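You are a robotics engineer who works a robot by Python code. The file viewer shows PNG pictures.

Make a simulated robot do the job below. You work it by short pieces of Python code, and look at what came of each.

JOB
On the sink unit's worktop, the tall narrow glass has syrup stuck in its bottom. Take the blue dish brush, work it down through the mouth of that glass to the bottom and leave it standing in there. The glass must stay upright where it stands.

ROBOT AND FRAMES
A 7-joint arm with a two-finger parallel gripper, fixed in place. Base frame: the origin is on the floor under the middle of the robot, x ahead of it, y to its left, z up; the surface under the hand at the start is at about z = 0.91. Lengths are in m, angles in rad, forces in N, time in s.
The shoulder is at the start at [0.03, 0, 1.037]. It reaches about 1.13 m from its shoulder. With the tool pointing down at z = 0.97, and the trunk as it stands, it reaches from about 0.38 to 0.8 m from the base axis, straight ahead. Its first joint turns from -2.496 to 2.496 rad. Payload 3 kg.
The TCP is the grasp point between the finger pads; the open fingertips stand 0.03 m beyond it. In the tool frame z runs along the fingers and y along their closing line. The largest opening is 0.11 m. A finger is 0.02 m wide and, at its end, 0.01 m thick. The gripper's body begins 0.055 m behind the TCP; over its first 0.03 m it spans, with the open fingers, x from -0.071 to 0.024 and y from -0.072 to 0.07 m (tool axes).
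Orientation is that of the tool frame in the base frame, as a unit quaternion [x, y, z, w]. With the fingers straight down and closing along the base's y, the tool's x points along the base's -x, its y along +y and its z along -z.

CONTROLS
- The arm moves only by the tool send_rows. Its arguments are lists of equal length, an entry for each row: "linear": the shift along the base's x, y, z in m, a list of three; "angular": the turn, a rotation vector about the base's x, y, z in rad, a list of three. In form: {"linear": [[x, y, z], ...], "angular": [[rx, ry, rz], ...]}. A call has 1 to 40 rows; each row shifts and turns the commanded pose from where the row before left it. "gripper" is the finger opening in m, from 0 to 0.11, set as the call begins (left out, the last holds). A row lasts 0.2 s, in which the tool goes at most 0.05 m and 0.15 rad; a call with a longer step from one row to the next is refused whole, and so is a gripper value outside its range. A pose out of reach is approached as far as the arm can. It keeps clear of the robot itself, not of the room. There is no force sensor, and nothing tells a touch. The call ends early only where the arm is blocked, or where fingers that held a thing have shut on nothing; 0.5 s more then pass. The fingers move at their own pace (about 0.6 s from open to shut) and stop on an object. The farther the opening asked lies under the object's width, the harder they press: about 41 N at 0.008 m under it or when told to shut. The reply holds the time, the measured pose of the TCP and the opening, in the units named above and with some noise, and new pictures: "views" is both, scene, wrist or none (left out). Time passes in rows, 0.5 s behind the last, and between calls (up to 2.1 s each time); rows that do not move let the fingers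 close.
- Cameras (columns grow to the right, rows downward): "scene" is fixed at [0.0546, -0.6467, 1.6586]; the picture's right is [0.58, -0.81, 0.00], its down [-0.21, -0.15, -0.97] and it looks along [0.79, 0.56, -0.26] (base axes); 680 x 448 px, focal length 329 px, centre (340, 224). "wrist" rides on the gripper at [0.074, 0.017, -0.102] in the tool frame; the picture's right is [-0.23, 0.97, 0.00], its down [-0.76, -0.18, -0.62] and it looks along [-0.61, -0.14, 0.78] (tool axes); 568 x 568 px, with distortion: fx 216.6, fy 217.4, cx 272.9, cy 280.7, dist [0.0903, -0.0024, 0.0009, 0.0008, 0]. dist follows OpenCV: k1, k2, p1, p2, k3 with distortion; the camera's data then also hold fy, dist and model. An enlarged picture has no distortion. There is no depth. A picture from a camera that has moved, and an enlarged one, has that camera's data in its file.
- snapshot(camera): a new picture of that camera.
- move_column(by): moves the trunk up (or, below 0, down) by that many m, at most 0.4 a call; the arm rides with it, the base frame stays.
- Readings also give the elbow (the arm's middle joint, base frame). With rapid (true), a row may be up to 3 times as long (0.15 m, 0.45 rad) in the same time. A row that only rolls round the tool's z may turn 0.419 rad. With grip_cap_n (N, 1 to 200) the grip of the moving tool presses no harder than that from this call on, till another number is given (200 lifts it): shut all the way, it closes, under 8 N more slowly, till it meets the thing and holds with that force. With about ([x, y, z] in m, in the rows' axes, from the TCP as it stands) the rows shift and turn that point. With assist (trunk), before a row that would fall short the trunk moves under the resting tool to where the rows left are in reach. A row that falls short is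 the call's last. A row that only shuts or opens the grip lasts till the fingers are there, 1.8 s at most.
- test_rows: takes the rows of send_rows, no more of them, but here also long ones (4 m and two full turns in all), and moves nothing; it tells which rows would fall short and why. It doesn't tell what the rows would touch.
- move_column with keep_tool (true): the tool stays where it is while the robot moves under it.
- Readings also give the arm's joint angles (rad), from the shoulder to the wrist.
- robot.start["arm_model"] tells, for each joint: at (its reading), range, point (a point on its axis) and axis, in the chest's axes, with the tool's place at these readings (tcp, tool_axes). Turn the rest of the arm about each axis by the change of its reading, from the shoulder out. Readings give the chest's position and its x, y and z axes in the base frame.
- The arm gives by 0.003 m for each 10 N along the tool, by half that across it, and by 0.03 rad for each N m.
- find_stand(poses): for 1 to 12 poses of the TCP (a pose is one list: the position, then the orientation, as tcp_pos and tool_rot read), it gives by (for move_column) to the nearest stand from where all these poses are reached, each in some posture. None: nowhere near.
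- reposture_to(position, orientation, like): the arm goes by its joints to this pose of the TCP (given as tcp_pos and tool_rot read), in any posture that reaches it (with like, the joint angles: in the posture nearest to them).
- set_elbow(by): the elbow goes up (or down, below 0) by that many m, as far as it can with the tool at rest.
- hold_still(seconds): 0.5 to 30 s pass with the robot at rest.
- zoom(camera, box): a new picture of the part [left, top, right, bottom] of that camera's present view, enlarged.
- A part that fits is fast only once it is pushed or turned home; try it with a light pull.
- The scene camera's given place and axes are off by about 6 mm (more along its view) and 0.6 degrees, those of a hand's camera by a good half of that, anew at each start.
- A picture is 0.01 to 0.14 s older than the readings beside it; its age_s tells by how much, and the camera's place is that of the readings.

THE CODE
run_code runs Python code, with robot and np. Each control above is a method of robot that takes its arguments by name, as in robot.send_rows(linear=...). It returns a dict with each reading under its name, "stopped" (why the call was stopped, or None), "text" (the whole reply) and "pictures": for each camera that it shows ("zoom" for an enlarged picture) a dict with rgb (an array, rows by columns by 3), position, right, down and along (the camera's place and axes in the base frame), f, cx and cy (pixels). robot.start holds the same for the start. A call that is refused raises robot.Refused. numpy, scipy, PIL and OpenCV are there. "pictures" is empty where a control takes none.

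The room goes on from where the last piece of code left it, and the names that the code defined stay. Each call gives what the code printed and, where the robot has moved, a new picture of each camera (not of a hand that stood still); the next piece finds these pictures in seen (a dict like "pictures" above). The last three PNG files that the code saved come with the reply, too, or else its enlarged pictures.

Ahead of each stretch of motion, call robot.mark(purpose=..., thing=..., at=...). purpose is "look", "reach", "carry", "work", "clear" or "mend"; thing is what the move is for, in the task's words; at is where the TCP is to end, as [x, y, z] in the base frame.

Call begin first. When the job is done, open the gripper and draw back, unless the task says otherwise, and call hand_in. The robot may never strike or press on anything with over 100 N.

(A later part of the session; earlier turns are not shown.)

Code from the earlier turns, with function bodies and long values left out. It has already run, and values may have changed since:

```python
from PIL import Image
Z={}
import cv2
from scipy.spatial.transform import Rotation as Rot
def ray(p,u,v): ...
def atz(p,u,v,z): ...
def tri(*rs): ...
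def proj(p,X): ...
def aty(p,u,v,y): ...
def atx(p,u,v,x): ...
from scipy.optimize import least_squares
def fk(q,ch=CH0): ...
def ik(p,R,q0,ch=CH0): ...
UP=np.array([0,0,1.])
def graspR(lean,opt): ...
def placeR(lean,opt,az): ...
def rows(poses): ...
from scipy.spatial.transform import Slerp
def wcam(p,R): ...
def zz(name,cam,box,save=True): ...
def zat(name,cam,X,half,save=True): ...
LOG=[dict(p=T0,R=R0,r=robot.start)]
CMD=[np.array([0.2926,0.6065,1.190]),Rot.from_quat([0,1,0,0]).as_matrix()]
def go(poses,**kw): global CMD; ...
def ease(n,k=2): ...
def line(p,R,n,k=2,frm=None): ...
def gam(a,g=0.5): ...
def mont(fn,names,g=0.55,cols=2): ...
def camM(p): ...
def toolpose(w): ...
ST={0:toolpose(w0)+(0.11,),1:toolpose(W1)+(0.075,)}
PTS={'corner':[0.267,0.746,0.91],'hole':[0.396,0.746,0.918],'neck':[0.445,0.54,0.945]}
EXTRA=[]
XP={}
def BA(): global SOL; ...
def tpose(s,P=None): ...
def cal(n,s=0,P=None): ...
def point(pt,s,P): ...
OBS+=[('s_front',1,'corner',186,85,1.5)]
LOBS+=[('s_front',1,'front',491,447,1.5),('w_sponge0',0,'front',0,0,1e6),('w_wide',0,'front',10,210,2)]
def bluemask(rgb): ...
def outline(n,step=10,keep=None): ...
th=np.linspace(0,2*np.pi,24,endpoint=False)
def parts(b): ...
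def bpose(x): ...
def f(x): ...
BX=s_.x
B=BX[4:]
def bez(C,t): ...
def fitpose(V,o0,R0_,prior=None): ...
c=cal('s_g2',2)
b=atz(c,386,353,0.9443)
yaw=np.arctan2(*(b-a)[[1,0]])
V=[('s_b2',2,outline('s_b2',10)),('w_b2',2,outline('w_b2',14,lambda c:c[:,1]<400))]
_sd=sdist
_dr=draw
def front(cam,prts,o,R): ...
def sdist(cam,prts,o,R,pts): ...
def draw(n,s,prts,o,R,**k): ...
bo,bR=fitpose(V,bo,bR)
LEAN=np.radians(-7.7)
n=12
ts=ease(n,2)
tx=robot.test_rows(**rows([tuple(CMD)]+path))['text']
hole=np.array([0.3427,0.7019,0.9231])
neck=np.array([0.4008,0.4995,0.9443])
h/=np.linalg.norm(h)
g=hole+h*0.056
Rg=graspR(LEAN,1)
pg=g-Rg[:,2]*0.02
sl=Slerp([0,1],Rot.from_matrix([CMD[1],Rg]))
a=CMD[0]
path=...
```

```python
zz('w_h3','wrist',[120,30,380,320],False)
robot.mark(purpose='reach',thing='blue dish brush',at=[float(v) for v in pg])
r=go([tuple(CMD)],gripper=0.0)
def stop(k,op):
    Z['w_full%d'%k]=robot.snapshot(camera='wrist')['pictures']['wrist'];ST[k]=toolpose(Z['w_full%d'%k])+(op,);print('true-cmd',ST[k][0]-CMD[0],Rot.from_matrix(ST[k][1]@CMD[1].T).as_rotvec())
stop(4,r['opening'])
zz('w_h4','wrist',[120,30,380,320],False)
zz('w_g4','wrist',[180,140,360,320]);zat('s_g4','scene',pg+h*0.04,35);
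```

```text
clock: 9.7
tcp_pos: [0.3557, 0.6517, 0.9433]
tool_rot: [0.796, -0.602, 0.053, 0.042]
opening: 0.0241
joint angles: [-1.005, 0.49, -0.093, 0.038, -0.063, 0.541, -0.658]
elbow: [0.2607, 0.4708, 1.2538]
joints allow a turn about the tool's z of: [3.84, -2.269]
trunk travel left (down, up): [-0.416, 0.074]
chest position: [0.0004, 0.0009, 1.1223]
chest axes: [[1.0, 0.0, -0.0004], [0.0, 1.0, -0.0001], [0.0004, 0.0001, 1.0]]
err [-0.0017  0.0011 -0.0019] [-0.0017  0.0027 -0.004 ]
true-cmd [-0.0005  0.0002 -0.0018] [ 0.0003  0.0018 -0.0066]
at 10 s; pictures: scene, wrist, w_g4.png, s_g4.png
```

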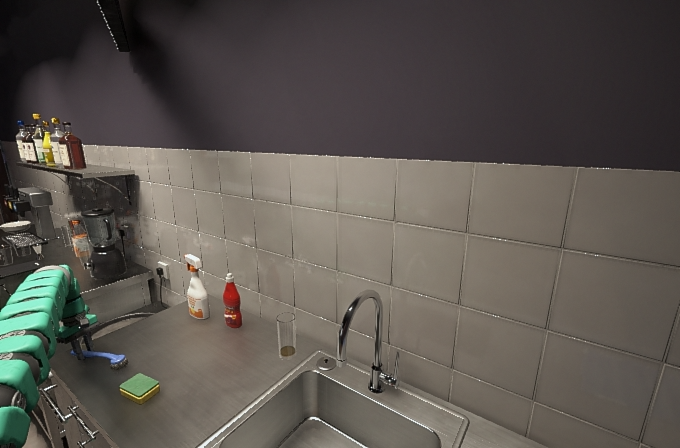

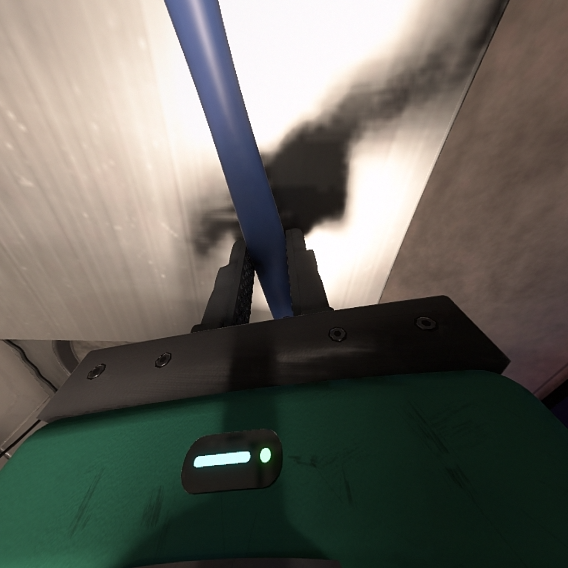

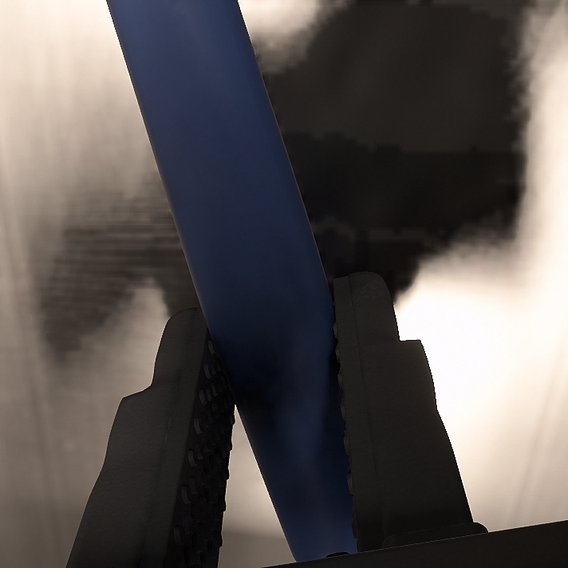

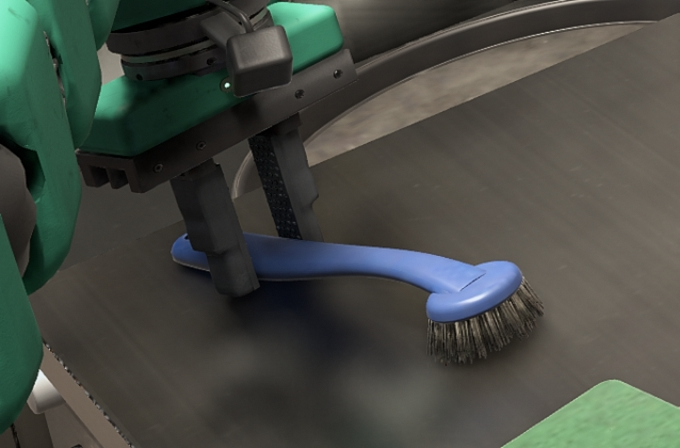

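```python
c=cal('s_glass2')
rim=np.array([(263,104),(268,87),(285,70),(310,59),(345,54),(380,61),(398,73),(404,90),(395,108),(370,121),(340,128),(305,128),(275,120)],float)
base=np.array([(290,397),(305,408),(335,413),(365,409),(390,398),(406,380)],float)
def circ_res(c,pts,x,y,z,r): return np.array([np.linalg.norm(atz(c,u,v,z)[:2]-[x,y])-r for u,v in pts])
s_=least_squares(lambda x:np.r_[circ_res(c,rim,x[0],x[1],x[2],x[3]),circ_res(c,base,x[0],x[1],0.909,x[4])]*1000,[0.76,0.085,1.06,0.031,0.03]);print(s_.x,s_.fun.round(1))
G=np.r_[s_.x[:2],0.909];GH=s_.x[2]
p4,R4=tpose(4)
yaw=np.arctan2(h[1],h[0]);bR=Rot.from_euler('z',yaw).as_matrix();bo=np.r_[hole[:2]+0.001*h[:2],0.91]
TO=R4.T@(bo-p4);TR=R4.T@bR;print(TO,TR)
az0=np.arctan2(-h[1],-h[0]);pi0=-np.pi/2+LEAN;print(np.abs(placeR(pi0,1,az0)-CMD[1]).max())
for mid,az,pit in (([0.60,0.25,1.22],0,-52),([0.62,0.22,1.23],0,-50),([0.60,0.27,1.22],-10,-50)):
    mid=np.array(mid);Rm=placeR(np.radians(pit),1,np.radians(az));cw=wcam(mid,Rm)
    print(mid,az,pit,cw['position'],proj(cw,[G,G+UP*0.15,[0.774,0.405,1.1]]).round().tolist())
mid=np.array([0.60,0.26,1.22]);azm=np.radians(-3);pim=np.radians(-52)
a=CMD[0];n=24;ts=ease(n,3)
def ramp(t,t0,w):
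    f=lambda t:0 if t<t0 else ((t-t0)**2/(2*w) if t<t0+w else t-t0-w/2)
    return f(t)/f(1)
path=[(bez([a,a+UP*0.17,[0.50,0.44,1.19],mid],t),placeR(pi0+(pim-pi0)*ramp(t,0.12,0.4),1,az0+(azm-az0)*ramp(t,0.06,0.15))) for t in ts]
AZ=np.radians(-42);Rp=placeR(0,1,AZ);hov=G+UP*0.355-Rp[:,2]*0.03
rest=line(hov,Rp,12,frm=path[-1])+[(hov-UP*0.17,Rp),(hov-UP*0.17-Rp[:,2]*0.1,Rp)]
rw=rows([tuple(CMD)]+path+rest);print(robot.test_rows(**rw)['text']);print(np.linalg.norm(rw['linear'],axis=1),np.linalg.norm(rw['angular'],axis=1))
q=np.array(LOG[-1]['r']['joint angles'])
for p,R in (path+rest):
    q,e=ik(p,R,q);print(q.round(2),round(e,3),'head',(p+R@(TO+TR@[0.235,0,0.01])).round(3))
```

```text
[0.7726 0.0846 1.0576 0.0321 0.0297] [ 0.2 -1.1 -0.5  0.3  0.9 -0.2 -0.5 -0.1  1.  -0.  -0.5 -0.4  0.9  0.2
  0.5 -0.2 -0.2  0.1 -0.3]
[-0.056  -0.0002  0.0262] [[ 0.9911 -0.0063  0.1332]
 [-0.0066 -1.      0.0016]
 [ 0.1332 -0.0025 -0.9911]]
2.7755575615628914e-16
[0.6  0.25 1.22] 0 -52 [0.4789 0.267  1.2548] [[172.0, 143.0], [178.0, 223.0], [396.0, 199.0]]
[0.62 0.22 1.23] 0 -50 [0.4977 0.237  1.2606] [[176.0, 113.0], [185.0, 201.0], [429.0, 169.0]]
[0.6  0.27 1.22] -10 -50 [0.4826 0.308  1.2506] [[185.0, 147.0], [193.0, 224.0], [413.0, 178.0]]
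every row is in reach
[0.0052 0.0125 0.0193 0.0225 0.0224 0.0227 0.0233 0.0241 0.025  0.0259
 0.0268 0.0277 0.0285 0.0293 0.0299 0.0304 0.0307 0.0309 0.031  0.0309
 0.0306 0.0255 0.0158 0.0065 0.0069 0.0167 0.0217 0.0217 0.0217 0.0217
 0.0217 0.0217 0.0217 0.0217 0.0167 0.0069 0.17   0.1   ] [0.     0.     0.0017 0.0269 0.0596 0.0924 0.1051 0.1064 0.108  0.11
 0.1123 0.1149 0.1174 0.1176 0.1176 0.1176 0.1176 0.1176 0.1176 0.1176
 0.1176 0.0993 0.0625 0.0257 0.035  0.085  0.11   0.11   0.11   0.11
 0.11   0.11   0.11   0.11   0.085  0.035  0.     0.    ]
[-1.14  0.52 -0.   -0.06 -0.09  0.63 -0.73] 0.014 head [0.41  0.475 0.927]
[-1.14  0.52 -0.   -0.06 -0.09  0.63 -0.73] 0.012 head [0.41  0.474 0.94 ]
[-1.14  0.51 -0.   -0.06 -0.09  0.65 -0.74] 0.01 head [0.412 0.472 0.959]
[-1.13  0.5  -0.   -0.06 -0.09  0.66 -0.72] 0.006 head [0.411 0.465 0.98 ]
[-1.11  0.49 -0.   -0.06 -0.09  0.68 -0.68] 0.002 head [0.405 0.454 1.   ]
[-1.22  0.46  0.09 -0.03 -0.11  0.65 -0.65] 0.0 head [0.395 0.442 1.017]
[-1.3   0.43  0.16  0.   -0.14  0.64 -0.61] 0.0 head [0.385 0.429 1.032]
[-1.36  0.41  0.22  0.02 -0.19  0.62 -0.56] 0.0 head [0.375 0.416 1.045]
[-1.42  0.39  0.28  0.03 -0.24  0.61 -0.51] 0.0 head [0.368 0.404 1.055]
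[-1.47  0.36  0.34  0.05 -0.3   0.59 -0.46] 0.0 head [0.361 0.392 1.063]
[-1.53  0.34  0.39  0.05 -0.38  0.58 -0.41] 0.0 head [0.357 0.381 1.07 ]
[-1.58  0.31  0.45  0.06 -0.48  0.56 -0.35] 0.0 head [0.356 0.371 1.074]
[-1.64  0.27  0.51  0.06 -0.59  0.54 -0.3 ] 0.0 head [0.356 0.362 1.076]
[-1.7   0.24  0.56  0.05 -0.72  0.53 -0.25] 0.0 head [0.36  0.353 1.078]
[-1.77  0.2   0.61  0.03 -0.85  0.51 -0.22] 0.0 head [0.366 0.345 1.079]
[-1.75  0.15  0.63  0.07 -1.04  0.47 -0.05] 0.0 head [0.375 0.336 1.08 ]
[-1.67  0.1   0.63  0.14 -1.22  0.44  0.21] 0.0 head [0.386 0.327 1.08 ]
[-1.59  0.08  0.63  0.19 -1.36  0.42  0.44] 0.0 head [0.4   0.318 1.079]
[-1.53  0.06  0.63  0.24 -1.49  0.41  0.66] 0.0 head [0.416 0.308 1.078]
[-1.47  0.05  0.63  0.27 -1.6   0.41  0.85] 0.0 head [0.434 0.297 1.077]
[-1.42  0.05  0.63  0.3  -1.71  0.41  1.03] 0.0 head [0.454 0.285 1.076]
[-1.37  0.05  0.63  0.32 -1.79  0.42  1.16] 0.0 head [0.472 0.275 1.074]
[-1.35  0.05  0.63  0.32 -1.84  0.42  1.24] 0.0 head [0.484 0.267 1.073]
[-1.34  0.05  0.63  0.33 -1.86  0.42  1.27] 0.0 head [0.489 0.264 1.073]
[-1.34  0.05  0.63  0.33 -1.9   0.42  1.31] 0.0 head [0.498 0.26  1.071]
[-1.32  0.06  0.63  0.35 -1.99  0.43  1.4 ] 0.0 head [0.519 0.249 1.068]
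[-1.3   0.07  0.63  0.36 -2.09  0.44  1.52] 0.0 head [0.548 0.234 1.064]
[-1.28  0.09  0.63  0.37 -2.19  0.45  1.62] 0.0 head [0.577 0.217 1.062]
[-1.26  0.1   0.63  0.37 -2.28  0.47  1.7 ] 0.0 head [0.607 0.2   1.061]
[-1.25  0.12  0.63  0.36 -2.36  0.48  1.78] 0.0 head [0.636 0.181 1.062]
[-1.25  0.14  0.63  0.35 -2.42  0.48  1.85] 0.0 head [0.666 0.161 1.063]
[-1.25  0.17  0.62  0.34 -2.47  0.48  1.91] 0.0 head [0.696 0.141 1.067]
[-1.24  0.21  0.61  0.31 -2.47  0.48  1.98] 0.0 head [0.725 0.119 1.071]
[-1.21  0.25  0.57  0.29 -2.43  0.47  2.06] 0.0 head [0.754 0.097 1.077]
[-1.17  0.29  0.53  0.27 -2.38  0.46  2.11] 0.0 head [0.776 0.079 1.083]
[-1.15  0.31  0.52  0.26 -2.35  0.46  2.13] 0.0 head [0.785 0.072 1.086]
[-1.06  0.47  0.4   0.24 -2.07  0.43  2.45] 0.0 head [0.785 0.072 0.916]
[-1.31  0.44  0.49  0.27 -2.1   0.48  2.49] 0.0 head [0.71  0.138 0.916]
at 10 s; pictures: scene, wrist
```

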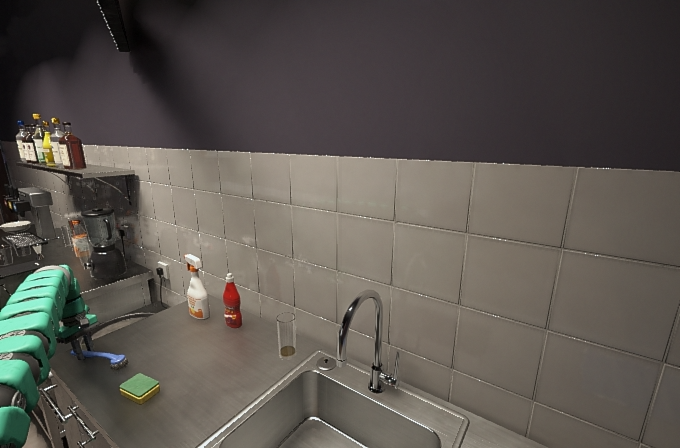

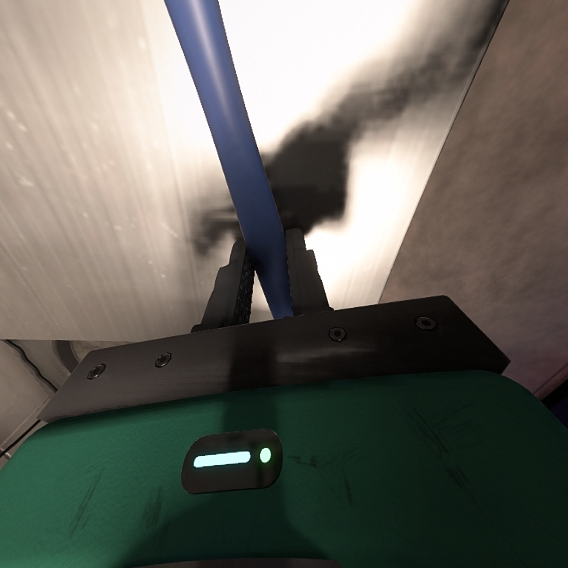

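```python
robot.mark(purpose='carry',thing='blue dish brush',at=[float(v) for v in hov])
r=go(path)
stop(5,r['opening'])
zz('w_h5','wrist',[120,30,380,320],False);zz('w_g5','wrist',[180,140,360,320],False)
zat('w_glass5','wrist',G+UP*0.085,65)
zat('s_hand5','scene',CMD[0]-CMD[1][:,2]*0.02,35)
zat('s_b5','scene',CMD[0]+CMD[1]@(TO+TR@[0.13,0,0.02]),42);
```

```text
clock: 15.1
tcp_pos: [0.5992, 0.2587, 1.2191]
tool_rot: [0.024, 0.945, -0.008, 0.327]
opening: 0.024
joint angles: [-0.415, 0.122, -0.187, 0.415, -0.126, 0.185, 0.792]
elbow: [0.2572, 0.1969, 1.5255]
joints allow a turn about the tool's z of: [2.793, -4.189]
trunk travel left (down, up): [-0.416, 0.074]
chest position: [0.0003, 0.0008, 1.1222]
chest axes: [[1.0, 0.0, -0.0004], [0.0, 1.0, 0.0], [0.0004, 0.0, 1.0]]
err [-0.0008 -0.0013 -0.0009] [ 0.0004 -0.0031  0.0018]
true-cmd [-0.0013 -0.0009 -0.0013] [ 0.0005 -0.0037 -0.001 ]
at 15 s; pictures: scene, wrist, w_glass5.png, s_hand5.png, s_b5.png
```

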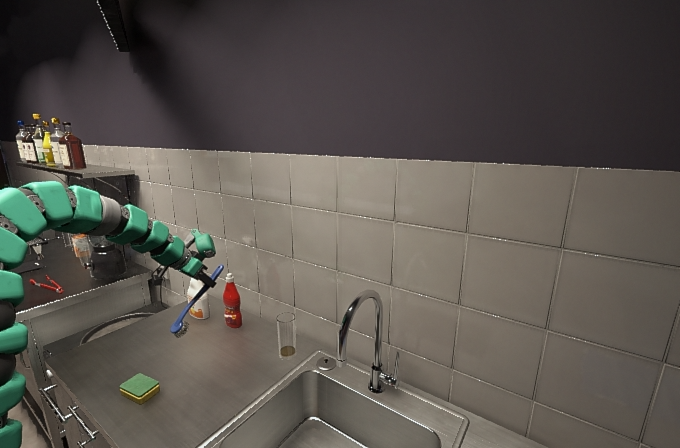

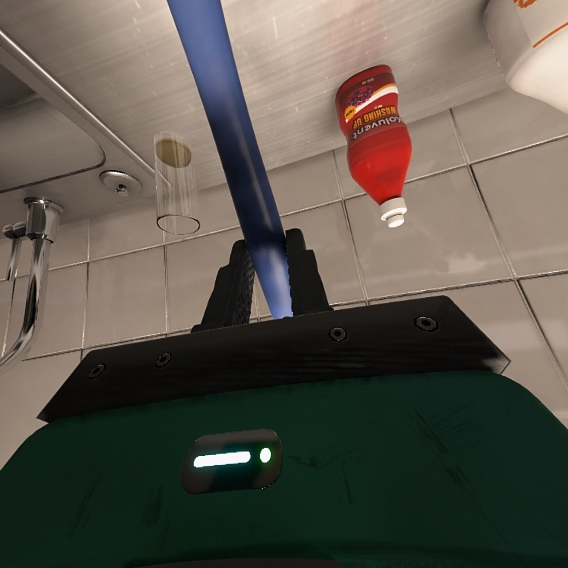

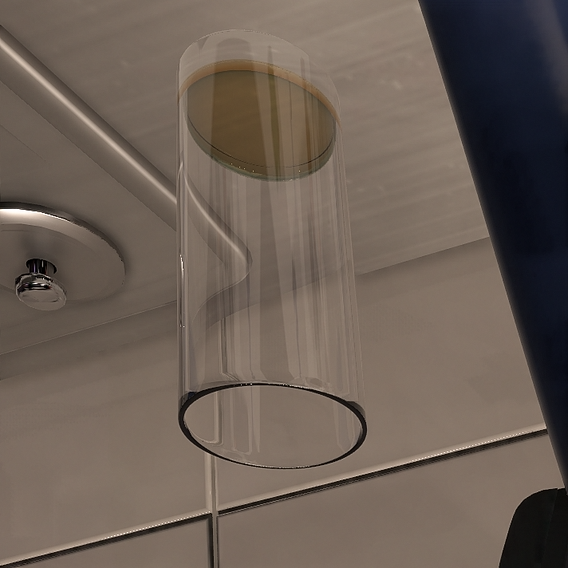

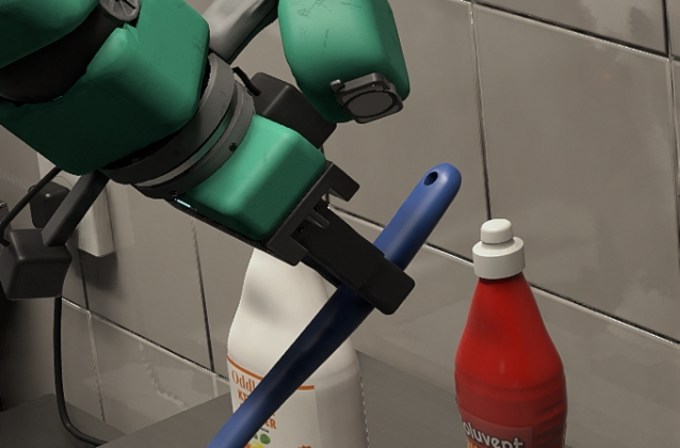

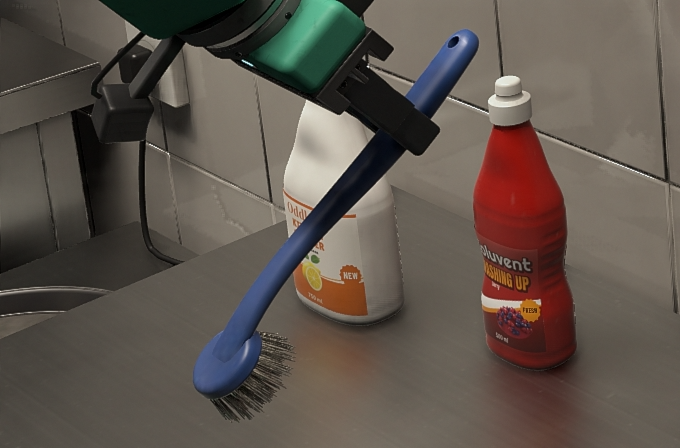

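```python
zz('w_rim5','wrist',[132,180,226,274],False);zz('w_cap5','wrist',[370,140,490,260],False);zz('w_knob5','wrist',[60,160,180,280],False);zz('w_t5','wrist',[300,130,420,250],False)
zz('s_knob','scene',[285,295,355,375],False);zz('s_cap','scene',[190,250,270,315],False)
mont('a.png',['w_rim5','w_cap5','w_knob5','w_t5'],0.8)
mont('b.png',['s_knob','s_cap'],0.8)
mont('c.png',['w_h4','w_h5'],0.7)
```

```text
at 15 s; pictures: a.png, b.png, c.png
```

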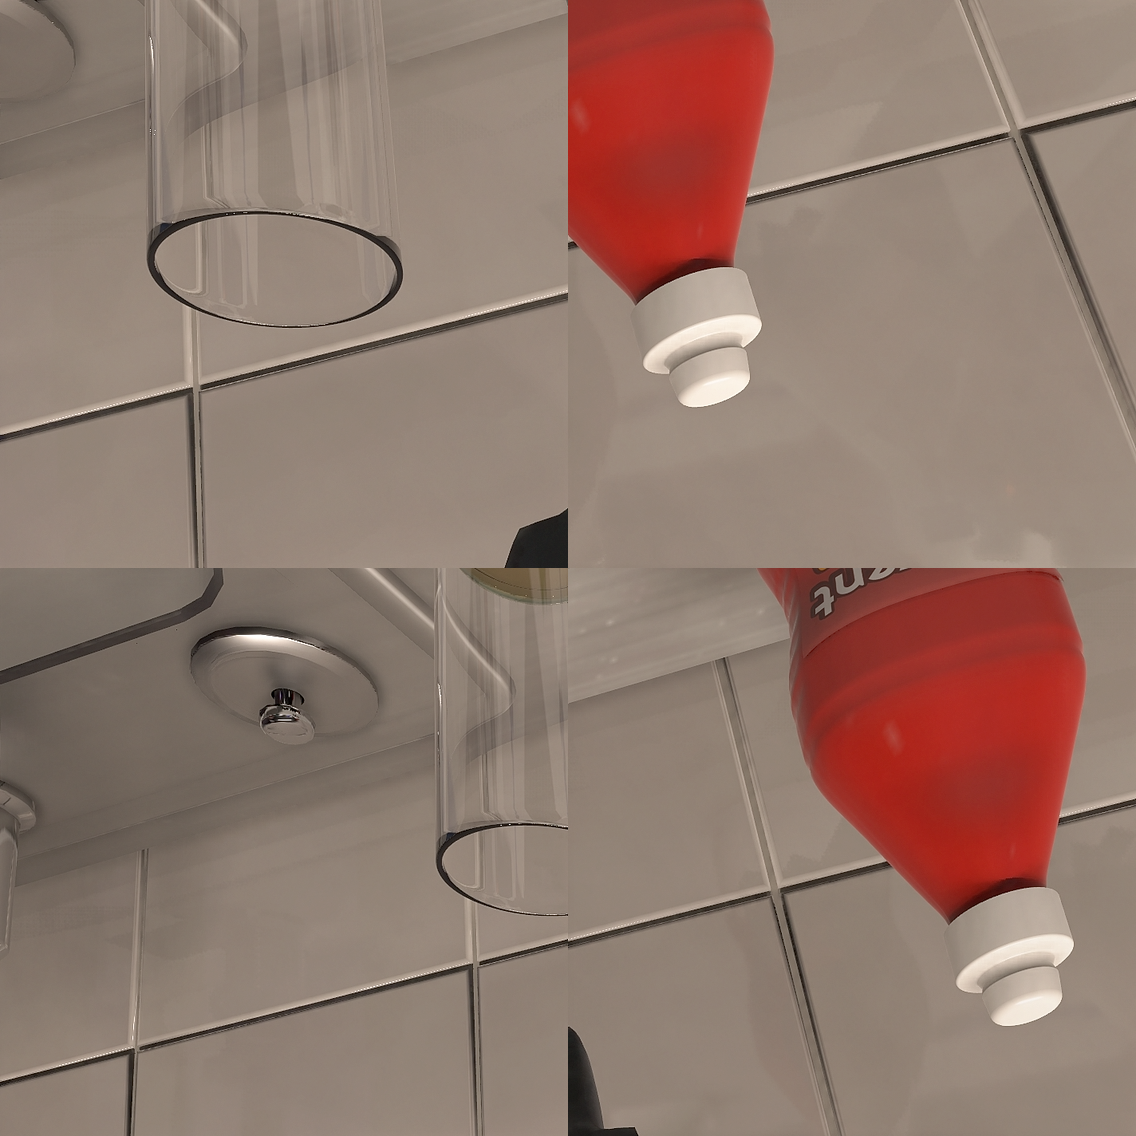

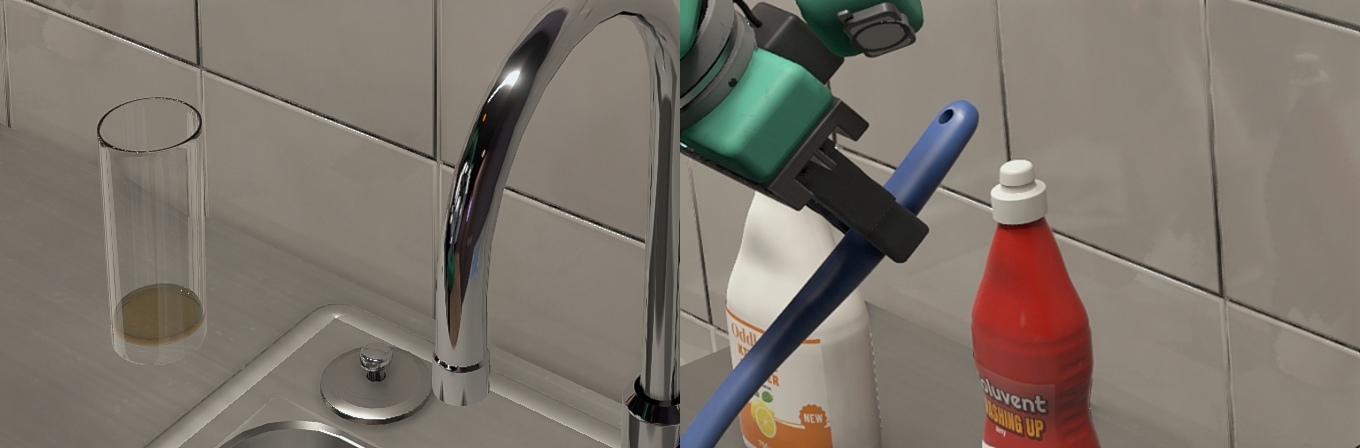

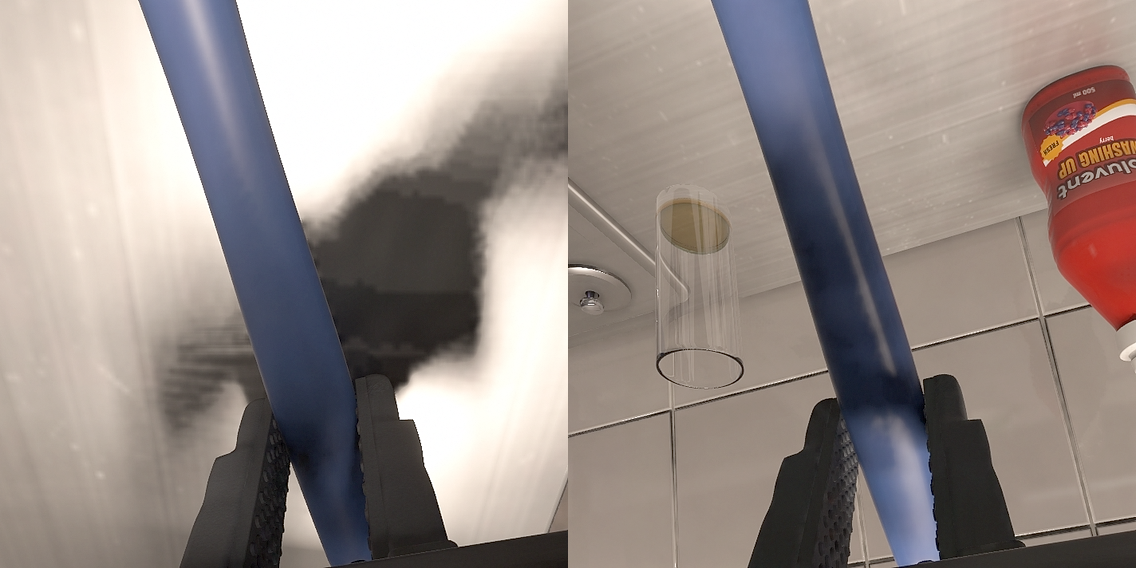

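```python
from scipy.ndimage import map_coordinates
_pt=point
XP.update(out=[0.0105,0.009,0.028],grid=[0.88,0.13,1.01,0.15])
def point(pt,s,P):
    sg={'+':1,'-':-1}
    if pt[0]=='T':
        a=P['room'][0];return P['grid'][:3]+int(pt[1:])*P['grid'][3]*np.array([-np.sin(a),np.cos(a),0])
    if pt[0]=='o' and len(pt)==3 and pt[1] in sg:
        p,R=tpose(s,P);return p+R@np.array([sg[pt[1]]*P['out'][0],sg[pt[2]]*(ST[s][2]/2+P['out'][1]),P['out'][2]])
    return _pt(pt,s,P)
PTS.update(cap=[0.78,0.4,1.11],knob=[0.79,-0.07,0.93])
OBS+=[('w_rim5',5,'T0',195,390,1.5),('s_glass2',0,'T0',402,15,1.5),('s_knob',5,'T0',201,67,1.5),('w_knob5',5,'T-1',135,480,1.5),('s_knob',5,'T-1',437,161,1.5),('w_t5',5,'T2',209,324,1.5),('w_cap5',5,'T3',450,133,2),('s_cap',5,'T1',543,296,1.5),
('w_cap5',5,'cap',147,393,3),('s_hand5',5,'cap',496,225,1.5),('w_knob5',5,'knob',288,162,3),('s_knob',5,'knob',376,353,2),
('s_tips0',0,'o+-',335,343,2),('s_tips0',0,'o--',393,325,2),('s_hand5',5,'o+-',389,317,2),('s_hand5',5,'o--',417,284,2),
('s_g4',4,'so+',159,168,1.5),('s_g4',4,'si+',202,146,1.5),('s_g4',4,'si-',299,94,1.5),('s_g4',4,'so-',338,74,1.5),('s_g4',4,'led',227,85,1.5),
('s_g2',2,'so+',192,185,1.5),('s_g2',2,'si+',232,164,1.5),('s_g2',2,'so-',356,99,1.5),('s_g2',2,'led',262,111,1.5)]
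PTS['hole2']=list(hole);OBS+=[('s_b2',2,'hole2',92,155,2),('w_b2',2,'hole2',236,509,2)]
LOBS+=[('w_g2',2,'left',160,498,1.5),('w_g2',2,'left',450,499,1.5),('w_full3',3,'front',381,302,1),('w_full3',3,'front',509,3,1.5),('w_full3',3,'left',5,340,1)]
def ridge(n,pts):
    (cx,cy),(A,B_),an=cv2.fitEllipse(np.array(pts,np.float32));an=np.radians(an);gI=Z[n]['rgb'].mean(2);out=[]
    Rm=np.array([[np.cos(an),-np.sin(an)],[np.sin(an),np.cos(an)]])
    for t in np.linspace(0,2*np.pi,24,endpoint=False):
        p=np.array([cx,cy])+Rm@[A/2*np.cos(t),B_/2*np.sin(t)];nr=Rm@[np.cos(t)/A,np.sin(t)/B_];nr/=np.linalg.norm(nr)
        d=np.arange(-11,7,0.25);v=map_coordinates(gI,(p+d[:,None]*nr).T[::-1],order=1);w=np.clip((np.percentile(v,75)+v.min())/2-v,0,None)
        out.append(p+nr*(w@d)/w.sum())
    return np.array(out)
rw5=ridge('w_rim5',[(147,259),(160,232),(200,214),(260,209),(320,216),(375,234),(404,272),(385,305),(340,322),(280,327),(220,319),(170,296)]);rs0=ridge('s_glass2',rim)
bw5=np.array([(180,60),(192,42),(212,32),(240,29),(270,35),(298,48),(320,68)],float)
XP.update(glass=[0.7726,0.0846,1.0576,0.031,0.03])
EXTRA[:]=[lambda P:(P['out']-[0.0105,0.009,0.028])/0.002,
 lambda P:np.r_[circ_res(cal('w_rim5',5,P),rw5,*P['glass'][:4])/0.0007,circ_res(cal('s_glass2',0,P),rs0,*P['glass'][:4])/0.0008,
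  circ_res(cal('s_glass2',0,P),base,*P['glass'][:2],P['corner'][2],P['glass'][4])/0.001,circ_res(cal('w_glass5',5,P),bw5,*P['glass'][:2],P['corner'][2],P['glass'][4])/0.001]]
BA()
print({k:v for k,v in SOL.items() if isinstance(k,tuple)})
gl=SOL['glass'];c=cal('w_rim5',5);print('inner/outer',circ_res(c,[(156,260),(396,273),(147,259),(404,272)],*gl[:3],0))
c=cal('w_glass5',5)
for z in (0.92,0.925,0.93,0.935): print(z,circ_res(c,[(187,105),(240,70),(336,135),(275,180),(215,160)],*gl[:2],z,0))
```

```text
s_tips1 so+ [-3.3 -0.3]
   s_tips1 so- [-2.8 -1.6]
   s_tips1 led [-2.2 -2.6]
   w_corner0 corner [-3.3 -4.5]
   s_brush hole [-0.   2.4]
   s_front corner [-3.8  2. ]
   w_rim5 T0 [ 4.4 17.6]
   s_glass2 T0 [-1.2 26.9]
   s_knob T0 [-0.2 20.5]
   w_knob5 T-1 [ 3.2 17.6]
   s_knob T-1 [-35.2   3.3]
   w_t5 T2 [ 7.3 11.2]
   w_cap5 T3 [13.6  8.3]
   s_cap T1 [33.1 40.4]
   w_cap5 cap [-3.9 -7.5]
   s_hand5 cap [-0.4 -4.4]
   s_tips0 o+- [2.5 5.5]
   s_tips0 o-- [1.1 4.5]
   s_hand5 o+- [-5.  -2.8]
   s_hand5 o-- [-5.6 -5.1]
   s_g4 so+ [-2.2 -1.5]
   s_g2 led [ 0.8 -2.3]
   s_brush left -4.2
   w_tail1 left 3.1
   s_front front 4.1
   w_g2 left 2.4
   w_full3 front 4.2
   w_full3 left -3.3
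cost 1611.3214206440437 244
sc [ 0.009  -0.0068 -0.0103  0.0099  0.0006 -0.0052] [0.0026 0.0025 0.0023 0.0016 0.0018 0.0018]
wc [ 0.0022  0.0018 -0.003  -0.0039 -0.0095 -0.0033] [0.0005 0.0002 0.0007 0.0011 0.0019 0.0015]
fing [0.0101 0.0287 0.0021] [0.0002 0.0006 0.0002]
scr [ 0.0255  0.0253  0.046  -0.0685] [0.0005 0.0002 0.0002 0.0007]
led [ 0.0258  0.0059 -0.0922] [0.0011 0.0004 0.0008]
room [0.0087] [0.0016]
corner [0.2668 0.7504 0.91  ] [0.0005 0.0006 0.0009]
hole [0.3958 0.7468 0.9249] [0.0007 0.0011 0.0015]
neck [0.4516 0.5383 0.9463] [0.0013 0.0007 0.0022]
cap [0.7952 0.4076 1.1299] [0.0021 0.0015 0.0013]
knob [ 0.8115 -0.0611  0.9336] [0.0017 0.0014 0.0017]
hole2 [0.3421 0.7009 0.9272] [0.0005 0.0012 0.0012]
out [0.0104 0.0163 0.0287] [0.0004 0.0016 0.0011]
grid [0.7849 0.048  1.0864 0.1496] [0.0012 0.0009 0.0009 0.0005]
glass [0.7745 0.081  1.057  0.0316 0.0328] [0.0011 0.0008 0.0009 0.0001 0.0009]
{('st', 0): array([-0.0002, -0.0007,  0.0009, -0.0023,  0.0011,  0.0004]), ('st', 1): array([ 0.0016,  0.0004, -0.0004,  0.002 ,  0.0001,  0.0006]), ('st', 2): array([-0.0006,  0.0005,  0.0003,  0.0004, -0.0003, -0.    ]), ('st', 3): array([ 0.0005, -0.0003, -0.0008, -0.    ,  0.0004, -0.0001]), ('st', 4): array([ 0.0001, -0.0005, -0.001 ,  0.0004,  0.    ,  0.0001]), ('st', 5): array([-0.0014,  0.0007,  0.0011,  0.0022,  0.001 ,  0.0006])}
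inner/outer [0.0292 0.0318 0.0314 0.034 ]
0.92 [0.0254 0.0257 0.0303 0.0318 0.0296]
0.925 [0.0264 0.0307 0.0303 0.0261 0.025 ]
0.93 [0.0283 0.0356 0.0313 0.0204 0.0209]
0.935 [0.0311 0.0406 0.0332 0.0148 0.0177]
at 15 s; pictures: none, as the robot has not moved
```

```python
TO_=[o for o in OBS if o[2][0]=='T'];OBS=[o for o in OBS if o[2][0]!='T']
BA()
for o in TO_: print(o[:3],atx(cal(o[0],o[1]),o[3],o[4],0.9))
print(atz(cal('s_glass2'),149,96,0.909),atz(cal('w_knob5',5),146,281,0.909))
```

```text
w_tipR0 f-+ [-0.7 -6.9]
   s_tips1 f++ [ 4.2 -1.5]
   s_hand5 o-- [-0.5 -2.8]
   s_brush left 3.2
   w_full3 front -1.8
   w_full3 left -3.4
code10:40: RuntimeWarning: invalid value encountered in sqrt
  SOL=un(s.x);sd=un(np.sqrt(np.diag(np.linalg.pinv(s.jac.T@s.jac))))
cost 38.87364114042633 228
sc [ 0.0048  0.0026 -0.0021  0.0002 -0.0023 -0.0069] [0.0026 0.0025 0.0025 0.0017 0.0018 0.0018]
wc [-0.0008  0.002   0.0021 -0.0007 -0.0061  0.0002] [0.0005 0.0002 0.0007 0.0012 0.0019 0.0016]
fing [0.0098 0.0299 0.0007] [0.0001 0.0006 0.0002]
scr [ 0.0233  0.025   0.0456 -0.0638] [0.0004 0.0002 0.0002 0.0007]
led [ 0.0237  0.0061 -0.0873] [0.0011 0.0004 0.0008]
room [0.0018] [0.0017]
corner [0.269  0.7492 0.9091] [0.0005 0.0006 0.0009]
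hole [0.3956 0.7454 0.9228] [0.0007 0.0011 0.0015]
neck [0.4508 0.5397 0.9439] [0.0014 0.0008 0.0022]
cap [0.7864 0.3993 1.1332] [0.0021 0.0015 0.0013]
knob [ 0.811  -0.0589  0.9359] [0.0017 0.0014 0.0017]
hole2 [0.3425 0.7037 0.9225] [0.0005 0.0012 0.0012]
out [0.0104 0.0099 0.0296] [0.0004 0.0015 0.0011]
grid [-11.7908   1.2328 -23.9963   3.917 ] [nan nan nan nan]
glass [0.7729 0.0843 1.0587 0.031  0.0288] [0.0011 0.0008 0.0009 0.0001 0.0007]
('w_rim5', 5, 'T0') [ 0.9    -0.0412  1.0146]
('s_glass2', 0, 'T0') [0.9    0.1607 1.0148]
('s_knob', 5, 'T0') [0.9    0.1614 1.0148]
('w_knob5', 5, 'T-1') [ 0.9    -0.2439  1.0129]
('s_knob', 5, 'T-1') [ 0.9    -0.0401  1.0137]
('w_t5', 5, 'T2') [0.9    0.3644 1.0149]
('w_cap5', 5, 'T3') [0.9    0.5668 1.0151]
('s_cap', 5, 'T1') [0.9    0.3653 1.0149]
[0.8872 0.3481 0.909 ] [ 0.8869 -0.2265  0.909 ]
at 15 s; pictures: none, as the robot has not moved
```

```python
OBS+=[(o[0],o[1],'T%d'%(int(o[2][1:])-(o[0][0]=='w')))+o[3:] for o in TO_];XP['grid']=[0.888,0.15,1.02,0.2]
BA()
gl=SOL['glass'];c=cal('w_rim5',5);print('inner/outer',circ_res(c,[(156,260),(396,273),(147,259),(404,272)],*gl[:3],0))
c=cal('w_glass5',5)
for z in (0.92,0.925,0.93): print(z,circ_res(c,[(187,105),(240,70),(336,135),(275,180),(215,160)],*gl[:2],z,0))
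def bluemask(rgb):
    a=cv2.GaussianBlur(rgb.astype(np.float32),(0,0),0.7);return ((a[...,2]-a[...,0])>0.15*(a[...,2]+15)).astype(np.uint8)
def near_outline(n,s,o,R,tol,step,keep=None):
    m=bluemask(Z[n]['rgb']);cs,_=cv2.findContours(m,cv2.RETR_EXTERNAL,cv2.CHAIN_APPROX_NONE)
    c=np.vstack([k[::step,0] for k in cs if len(k)>60]).astype(float);H,W=m.shape
    c=c[(c[:,0]>2)&(c[:,1]>2)&(c[:,0]<W-3)&(c[:,1]<H-3)]
    if keep is not None: c=c[keep(c)]
    return (n,s,c[np.abs(sdist(cal(n,s),parts(B),o,R,c))<tol])
p5,R5=tpose(5);o5,Rb5=p5+R5@TO,R5@TR
V5=[near_outline('s_b5',5,o5,Rb5,9,8,lambda c:(c[:,1]<90)|(c[:,1]>160)),near_outline('w_h5',5,o5,Rb5,12,14,lambda c:c[:,1]<370)]
o5,Rb5=fitpose(V5,o5,Rb5,np.array([0.001,0.001,0.001,0.03,0.03,0.02]))
print(R5.T@(o5-p5),R5.T@Rb5)
Image.fromarray(draw('s_b5',5,parts(B),o5,Rb5)).save('a.png');Image.fromarray(draw('w_h5',5,parts(B),o5,Rb5)).save('b.png')
zat('s_head5','scene',o5+Rb5@[0.21,0,0.02],18);
```

```text
s_tips1 f++ [ 4.3 -1.6]
   s_front corner [-0.9 -2. ]
   w_knob5 T-2 [0.4 2.1]
   s_brush left 3.5
   w_full3 front -1.8
   w_full3 left -3.5
cost 42.27824112467922 244
sc [ 0.0049  0.0029 -0.0009 -0.0006 -0.0019 -0.0069] [0.0026 0.0025 0.0023 0.0015 0.0017 0.0018]
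wc [-0.0008  0.0019  0.0022 -0.0007 -0.0059 -0.0007] [0.0005 0.0002 0.0007 0.0011 0.0018 0.0015]
fing [0.0098 0.0299 0.0007] [0.0001 0.0006 0.0002]
scr [ 0.0233  0.025   0.0456 -0.0638] [0.0004 0.0002 0.0002 0.0007]
led [ 0.0236  0.0061 -0.0872] [0.0011 0.0004 0.0008]
room [0.0015] [0.0016]
corner [0.2689 0.7493 0.909 ] [0.0005 0.0006 0.0009]
hole [0.3956 0.7455 0.9226] [0.0007 0.0011 0.0015]
neck [0.4509 0.5397 0.9439] [0.0014 0.0007 0.0022]
cap [0.7867 0.3996 1.1329] [0.002  0.0014 0.0013]
knob [ 0.8113 -0.0589  0.9361] [0.0017 0.0014 0.0017]
hole2 [0.3425 0.7037 0.9224] [0.0005 0.0012 0.0012]
out [0.0104 0.01   0.0295] [0.0004 0.0015 0.0011]
grid [0.9001 0.1616 1.0146 0.2027] [0.0015 0.0008 0.0011 0.0006]
glass [0.7731 0.0843 1.0588 0.031  0.0287] [0.0011 0.0007 0.0009 0.0001 0.0007]
inner/outer [0.0295 0.0301 0.0315 0.0322]
0.92 [0.0265 0.0212 0.0288 0.0359 0.0342]
0.925 [0.0264 0.026  0.028  0.0301 0.0293]
0.93 [0.0273 0.0309 0.0282 0.0242 0.0248]
fit 56.8 139 [-0.0025 -0.0009 -0.0044] [ 1.3901 -0.7239  0.5168]
[-0.059   0.0007  0.0302] [[ 0.9926 -0.0121  0.1209]
 [-0.0154 -0.9995  0.026 ]
 [ 0.1206 -0.0277 -0.9923]]
at 15 s; pictures: a.png, b.png, s_head5.png
```

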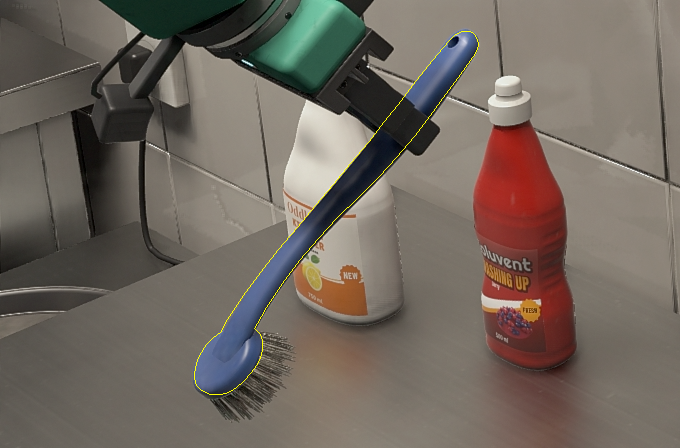

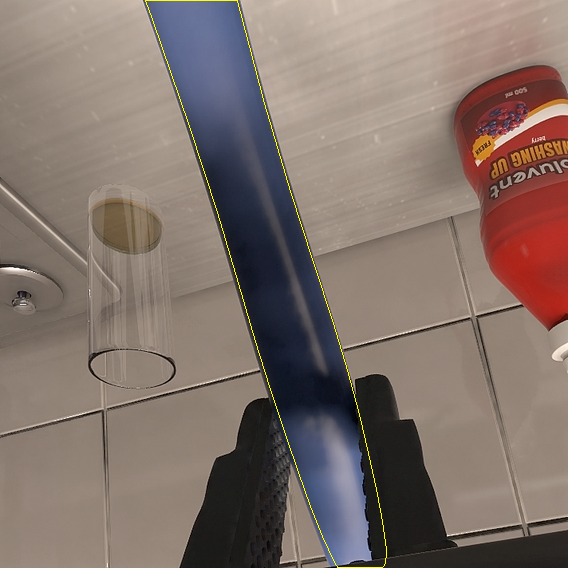

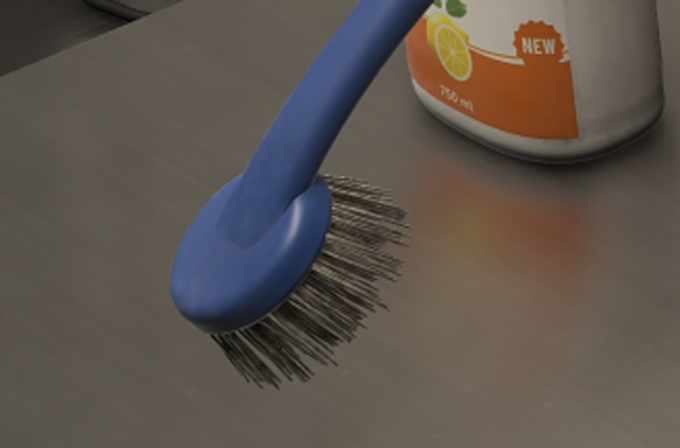

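```python
G=np.r_[gl[:2],0.909];GH=gl[2]
TIP=np.array([0.182,-0.002,0.039])
AZ=np.radians(-44);Rp=placeR(0,1,AZ)
t0=CMD[0]+CMD[1]@TIP;t1=np.r_[G[:2],GH+0.02];hov=t1-Rp@TIP;print(t0,hov)
sl=Slerp([0,1],Rot.from_matrix([CMD[1],Rp]))
path=[]
for t in ease(15,3):
    R=sl(min(t,1)).as_matrix();path.append((bez([t0,0.25*t0+0.75*t1+UP*0.045,t1],t)-R@TIP,R))
rw=rows([tuple(CMD)]+path+[(hov-UP*0.16,Rp)]);tx=robot.test_rows(**rw)['text'];print(tx)
if tx.startswith('every'):
    robot.mark(purpose='carry',thing='blue dish brush',at=[float(v) for v in hov])
    r=go(path);stop(6,r['opening'])
    zz('w_h6','wrist',[120,30,380,320],False)
    zat('s_hand6','scene',CMD[0]-CMD[1][:,2]*0.02,35)
    zat('s_all6','scene',G+UP*0.21,70)
    zat('s_head6','scene',G+UP*0.18,25);
```

```text
[0.4807 0.2643 1.0772] [0.7465 0.1128 1.2608]
every row is in reach
clock: 18.7
tcp_pos: [0.7452, 0.1146, 1.259]
tool_rot: [0.264, 0.656, -0.264, 0.656]
opening: 0.0241
joint angles: [0.223, 0.251, -0.613, 0.23, -0.874, 0.414, 2.004]
elbow: [0.3591, 0.221, 1.3511]
joints allow a turn about the tool's z of: [0.873, -5.236]
trunk travel left (down, up): [-0.416, 0.074]
chest position: [0.0006, 0.0001, 1.1205]
chest axes: [[1.0, -0.0001, -0.0006], [0.0001, 1.0, -0.0001], [0.0006, 0.0001, 1.0]]
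err [-0.0013  0.0018 -0.0018] [ 0.     -0.      0.0027]
true-cmd [-0.0009  0.0009 -0.0014] [ 0.002  -0.0007  0.0017]
at 19 s; pictures: scene, wrist, s_hand6.png, s_all6.png, s_head6.png
```

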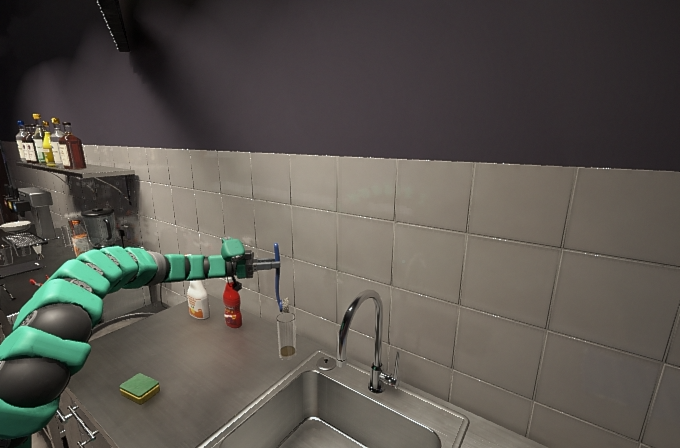

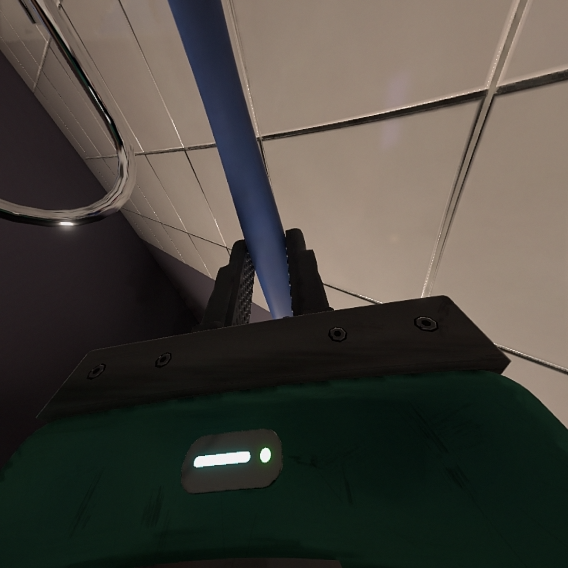

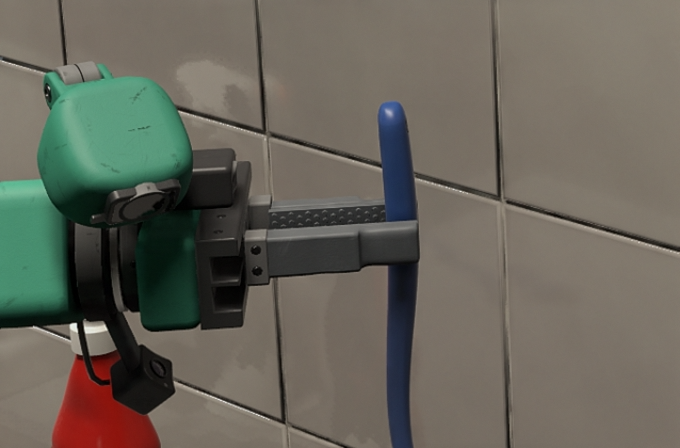

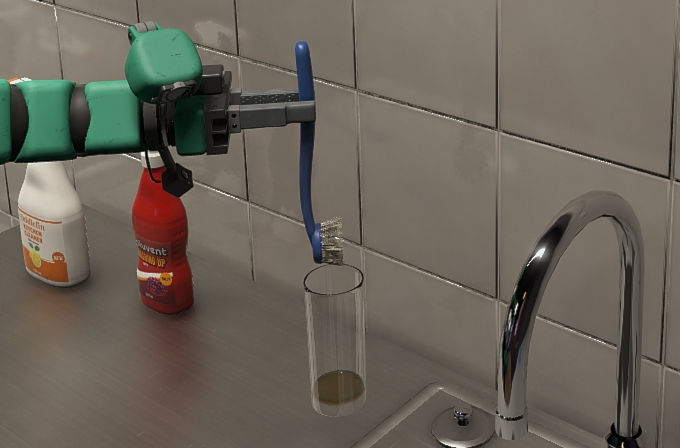

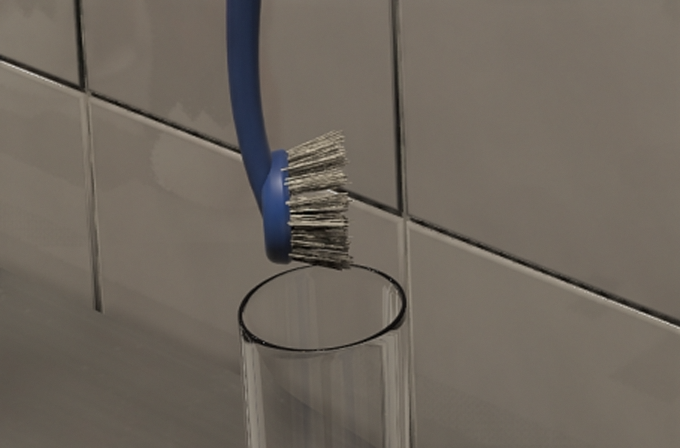

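```python
OBS+=[('s_hand6',6,'o+-',419,262,2),('s_hand6',6,'o--',419,225,2.5)]
BA();gl=SOL['glass'];G=np.r_[gl[:2],0.909];GH=gl[2]
p5,R5=tpose(5);p6,R6=tpose(6)
TO5,TR5=R5.T@(o5-p5),R5.T@Rb5
o6,Rb6=p6+R6@TO5,R6@TR5
VV=[near_outline('s_b5',5,o5,Rb5,7,10,lambda c:(c[:,1]<90)|(c[:,1]>160)),near_outline('w_h5',5,o5,Rb5,10,20,lambda c:c[:,1]<370),near_outline('s_head5',5,o5,Rb5,12,16),
near_outline('s_hand6',6,o6,Rb6,10,12,lambda c:(c[:,1]<195)|(c[:,1]>272)),near_outline('s_head6',6,o6,Rb6,12,10),near_outline('w_h6',6,o6,Rb6,10,20,lambda c:c[:,1]<370)]
cams=[cal(n,s) for n,s,_ in VV];B0=B.copy()
def f(x):
    to=TO5+x[:3];tr=TR5@Rot.from_rotvec(x[3:6]).as_matrix();pr=parts(x[6:]);out=[]
    for c,v in zip(cams,VV):
        p,R=tpose(v[1]);out.append(sdist(c,pr,p+R@to,R@tr,v[2])/1.2)
    return np.concatenate(out+[(x[6:-1]-B0[:-1])/0.001,[(x[-1]-B0[-1])/0.05],x[:3]/0.003,x[3:6]/0.03])
s_=least_squares(f,np.r_[np.zeros(6),B0],loss='soft_l1',x_scale=np.r_[[.002]*3,[.02]*3,[.002]*29,.05],max_nfev=25);x=s_.x
TO6=TO5+x[:3];TR6=TR5@Rot.from_rotvec(x[3:6]).as_matrix();B=x[6:];print(s_.cost,len(s_.fun),TO6,TR6,B[:8],B[8:16],B[16:24],B[24:],sep='\n')
HC=TO6+TR6@[B[24],0,B[25]];print('disc centre in tool',HC,'first',TO+TR@[B0[24],0,B0[25]])
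ax=Rp[:,2];ay=Rp[:,1]
def rel(X): d=X-G;return np.array([d@ax,d@ay,X[2]])
hc=p6+R6@HC;print('disc rel glass',rel(hc))
def onplane(c,u,v,X):
    o,d=ray(c,u,v);return o+d*((X-o)@ay)/(d@ay)
c=cal('s_head6')
for nme,uv in dict(neck=(227,30),neck2=(240,155),back=(262,205),front=(288,205),bris=(349,200),brislow=(351,267),bristop=(343,131),disclow=(279,264),rimL=(239,315),rimR=(407,298)).items(): print(nme,rel(onplane(c,*uv,hc)))
p,R=tpose(6);Image.fromarray(draw('s_head6',6,parts(B),p+R@TO6,R@TR6)).save('a.png')
im=draw('s_head5',5,parts(B),p5+R5@TO6,R5@TR6)
e3=TR6@[-np.sin(B[29]),0,np.cos(B[29])];e1=TR6@[np.cos(B[29]),0,np.sin(B[29])];e2=TR6[:,1]
ring=HC-0.027*e3+0.025*(np.outer(np.cos(th),e1)+np.outer(np.sin(th),e2))
cv2.polylines(im,[proj(cal('s_head5'),p5+ring@R5.T).round().astype(np.int32)],True,(0,255,0));Image.fromarray(im).save('b.png')
```

```text
s_tips1 f++ [ 4.2 -1.6]
   s_front corner [-1.  -2.1]
   w_knob5 T-2 [0.3 2.1]
   s_brush left 3.6
   w_full3 front -1.8
   w_full3 left -3.5
cost 43.038754478759635 254
sc [ 0.0049  0.0034 -0.0005 -0.001  -0.002  -0.0069] [0.0026 0.0021 0.0022 0.0015 0.0017 0.0018]
wc [-0.0008  0.0019  0.0021 -0.0007 -0.0062 -0.0008] [0.0005 0.0002 0.0007 0.0011 0.0018 0.0015]
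fing [0.0098 0.0298 0.0007] [0.0001 0.0006 0.0002]
scr [ 0.0233  0.025   0.0456 -0.0639] [0.0004 0.0002 0.0002 0.0007]
led [ 0.0237  0.0061 -0.0873] [0.0011 0.0004 0.0008]
room [0.0016] [0.0016]
corner [0.269  0.7493 0.9091] [0.0005 0.0006 0.0009]
hole [0.3957 0.7456 0.9227] [0.0007 0.0011 0.0015]
neck [0.4509 0.5398 0.944 ] [0.0013 0.0007 0.0022]
cap [0.7866 0.3997 1.1331] [0.0019 0.0014 0.0012]
knob [ 0.8113 -0.0588  0.9364] [0.0016 0.0013 0.0016]
hole2 [0.3425 0.7037 0.9225] [0.0005 0.0012 0.0012]
out [0.0104 0.0102 0.0293] [0.0004 0.0012 0.0008]
grid [0.9    0.1618 1.0149 0.2026] [0.0014 0.0008 0.0011 0.0006]
glass [0.7731 0.0844 1.0591 0.031  0.0286] [0.001  0.0007 0.0008 0.0001 0.0007]
113.32936649418042
319
[-0.058   0.0005  0.0287]
[[ 0.9914 -0.0127  0.1302]
 [-0.0173 -0.9993  0.0342]
 [ 0.1297 -0.0362 -0.9909]]
[0.0096 0.0122 0.0154 0.0207 0.0275 0.0333 0.0353 0.0321]
[0.0112 0.0124 0.0115 0.0103 0.0083 0.0079 0.0106 0.0107]
[0.007  0.0069 0.0073 0.0062 0.0055 0.0053 0.0046 0.0058]
[0.2105 0.0311 0.0201 0.0228 0.0035 0.1692]
disc centre in tool [ 0.1547 -0.0021  0.0252] first [ 0.1572 -0.0015  0.0244]
disc rel glass [-0.015   0.0002  1.1046]
neck [-0.03    0.0002  1.1765]
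neck2 [-0.0277  0.0002  1.1254]
back [-0.0206  0.0002  1.1039]
front [-0.011   0.0002  1.103 ]
bris [0.0118 0.0002 1.1027]
brislow [0.0114 0.0002 1.0745]
bristop [0.0106 0.0002 1.1316]
disclow [-0.0154  0.0002  1.0786]
rimL [-0.0312  0.0002  1.0587]
rimR [0.0321 0.0002 1.059 ]
at 19 s; pictures: a.png, b.png
```

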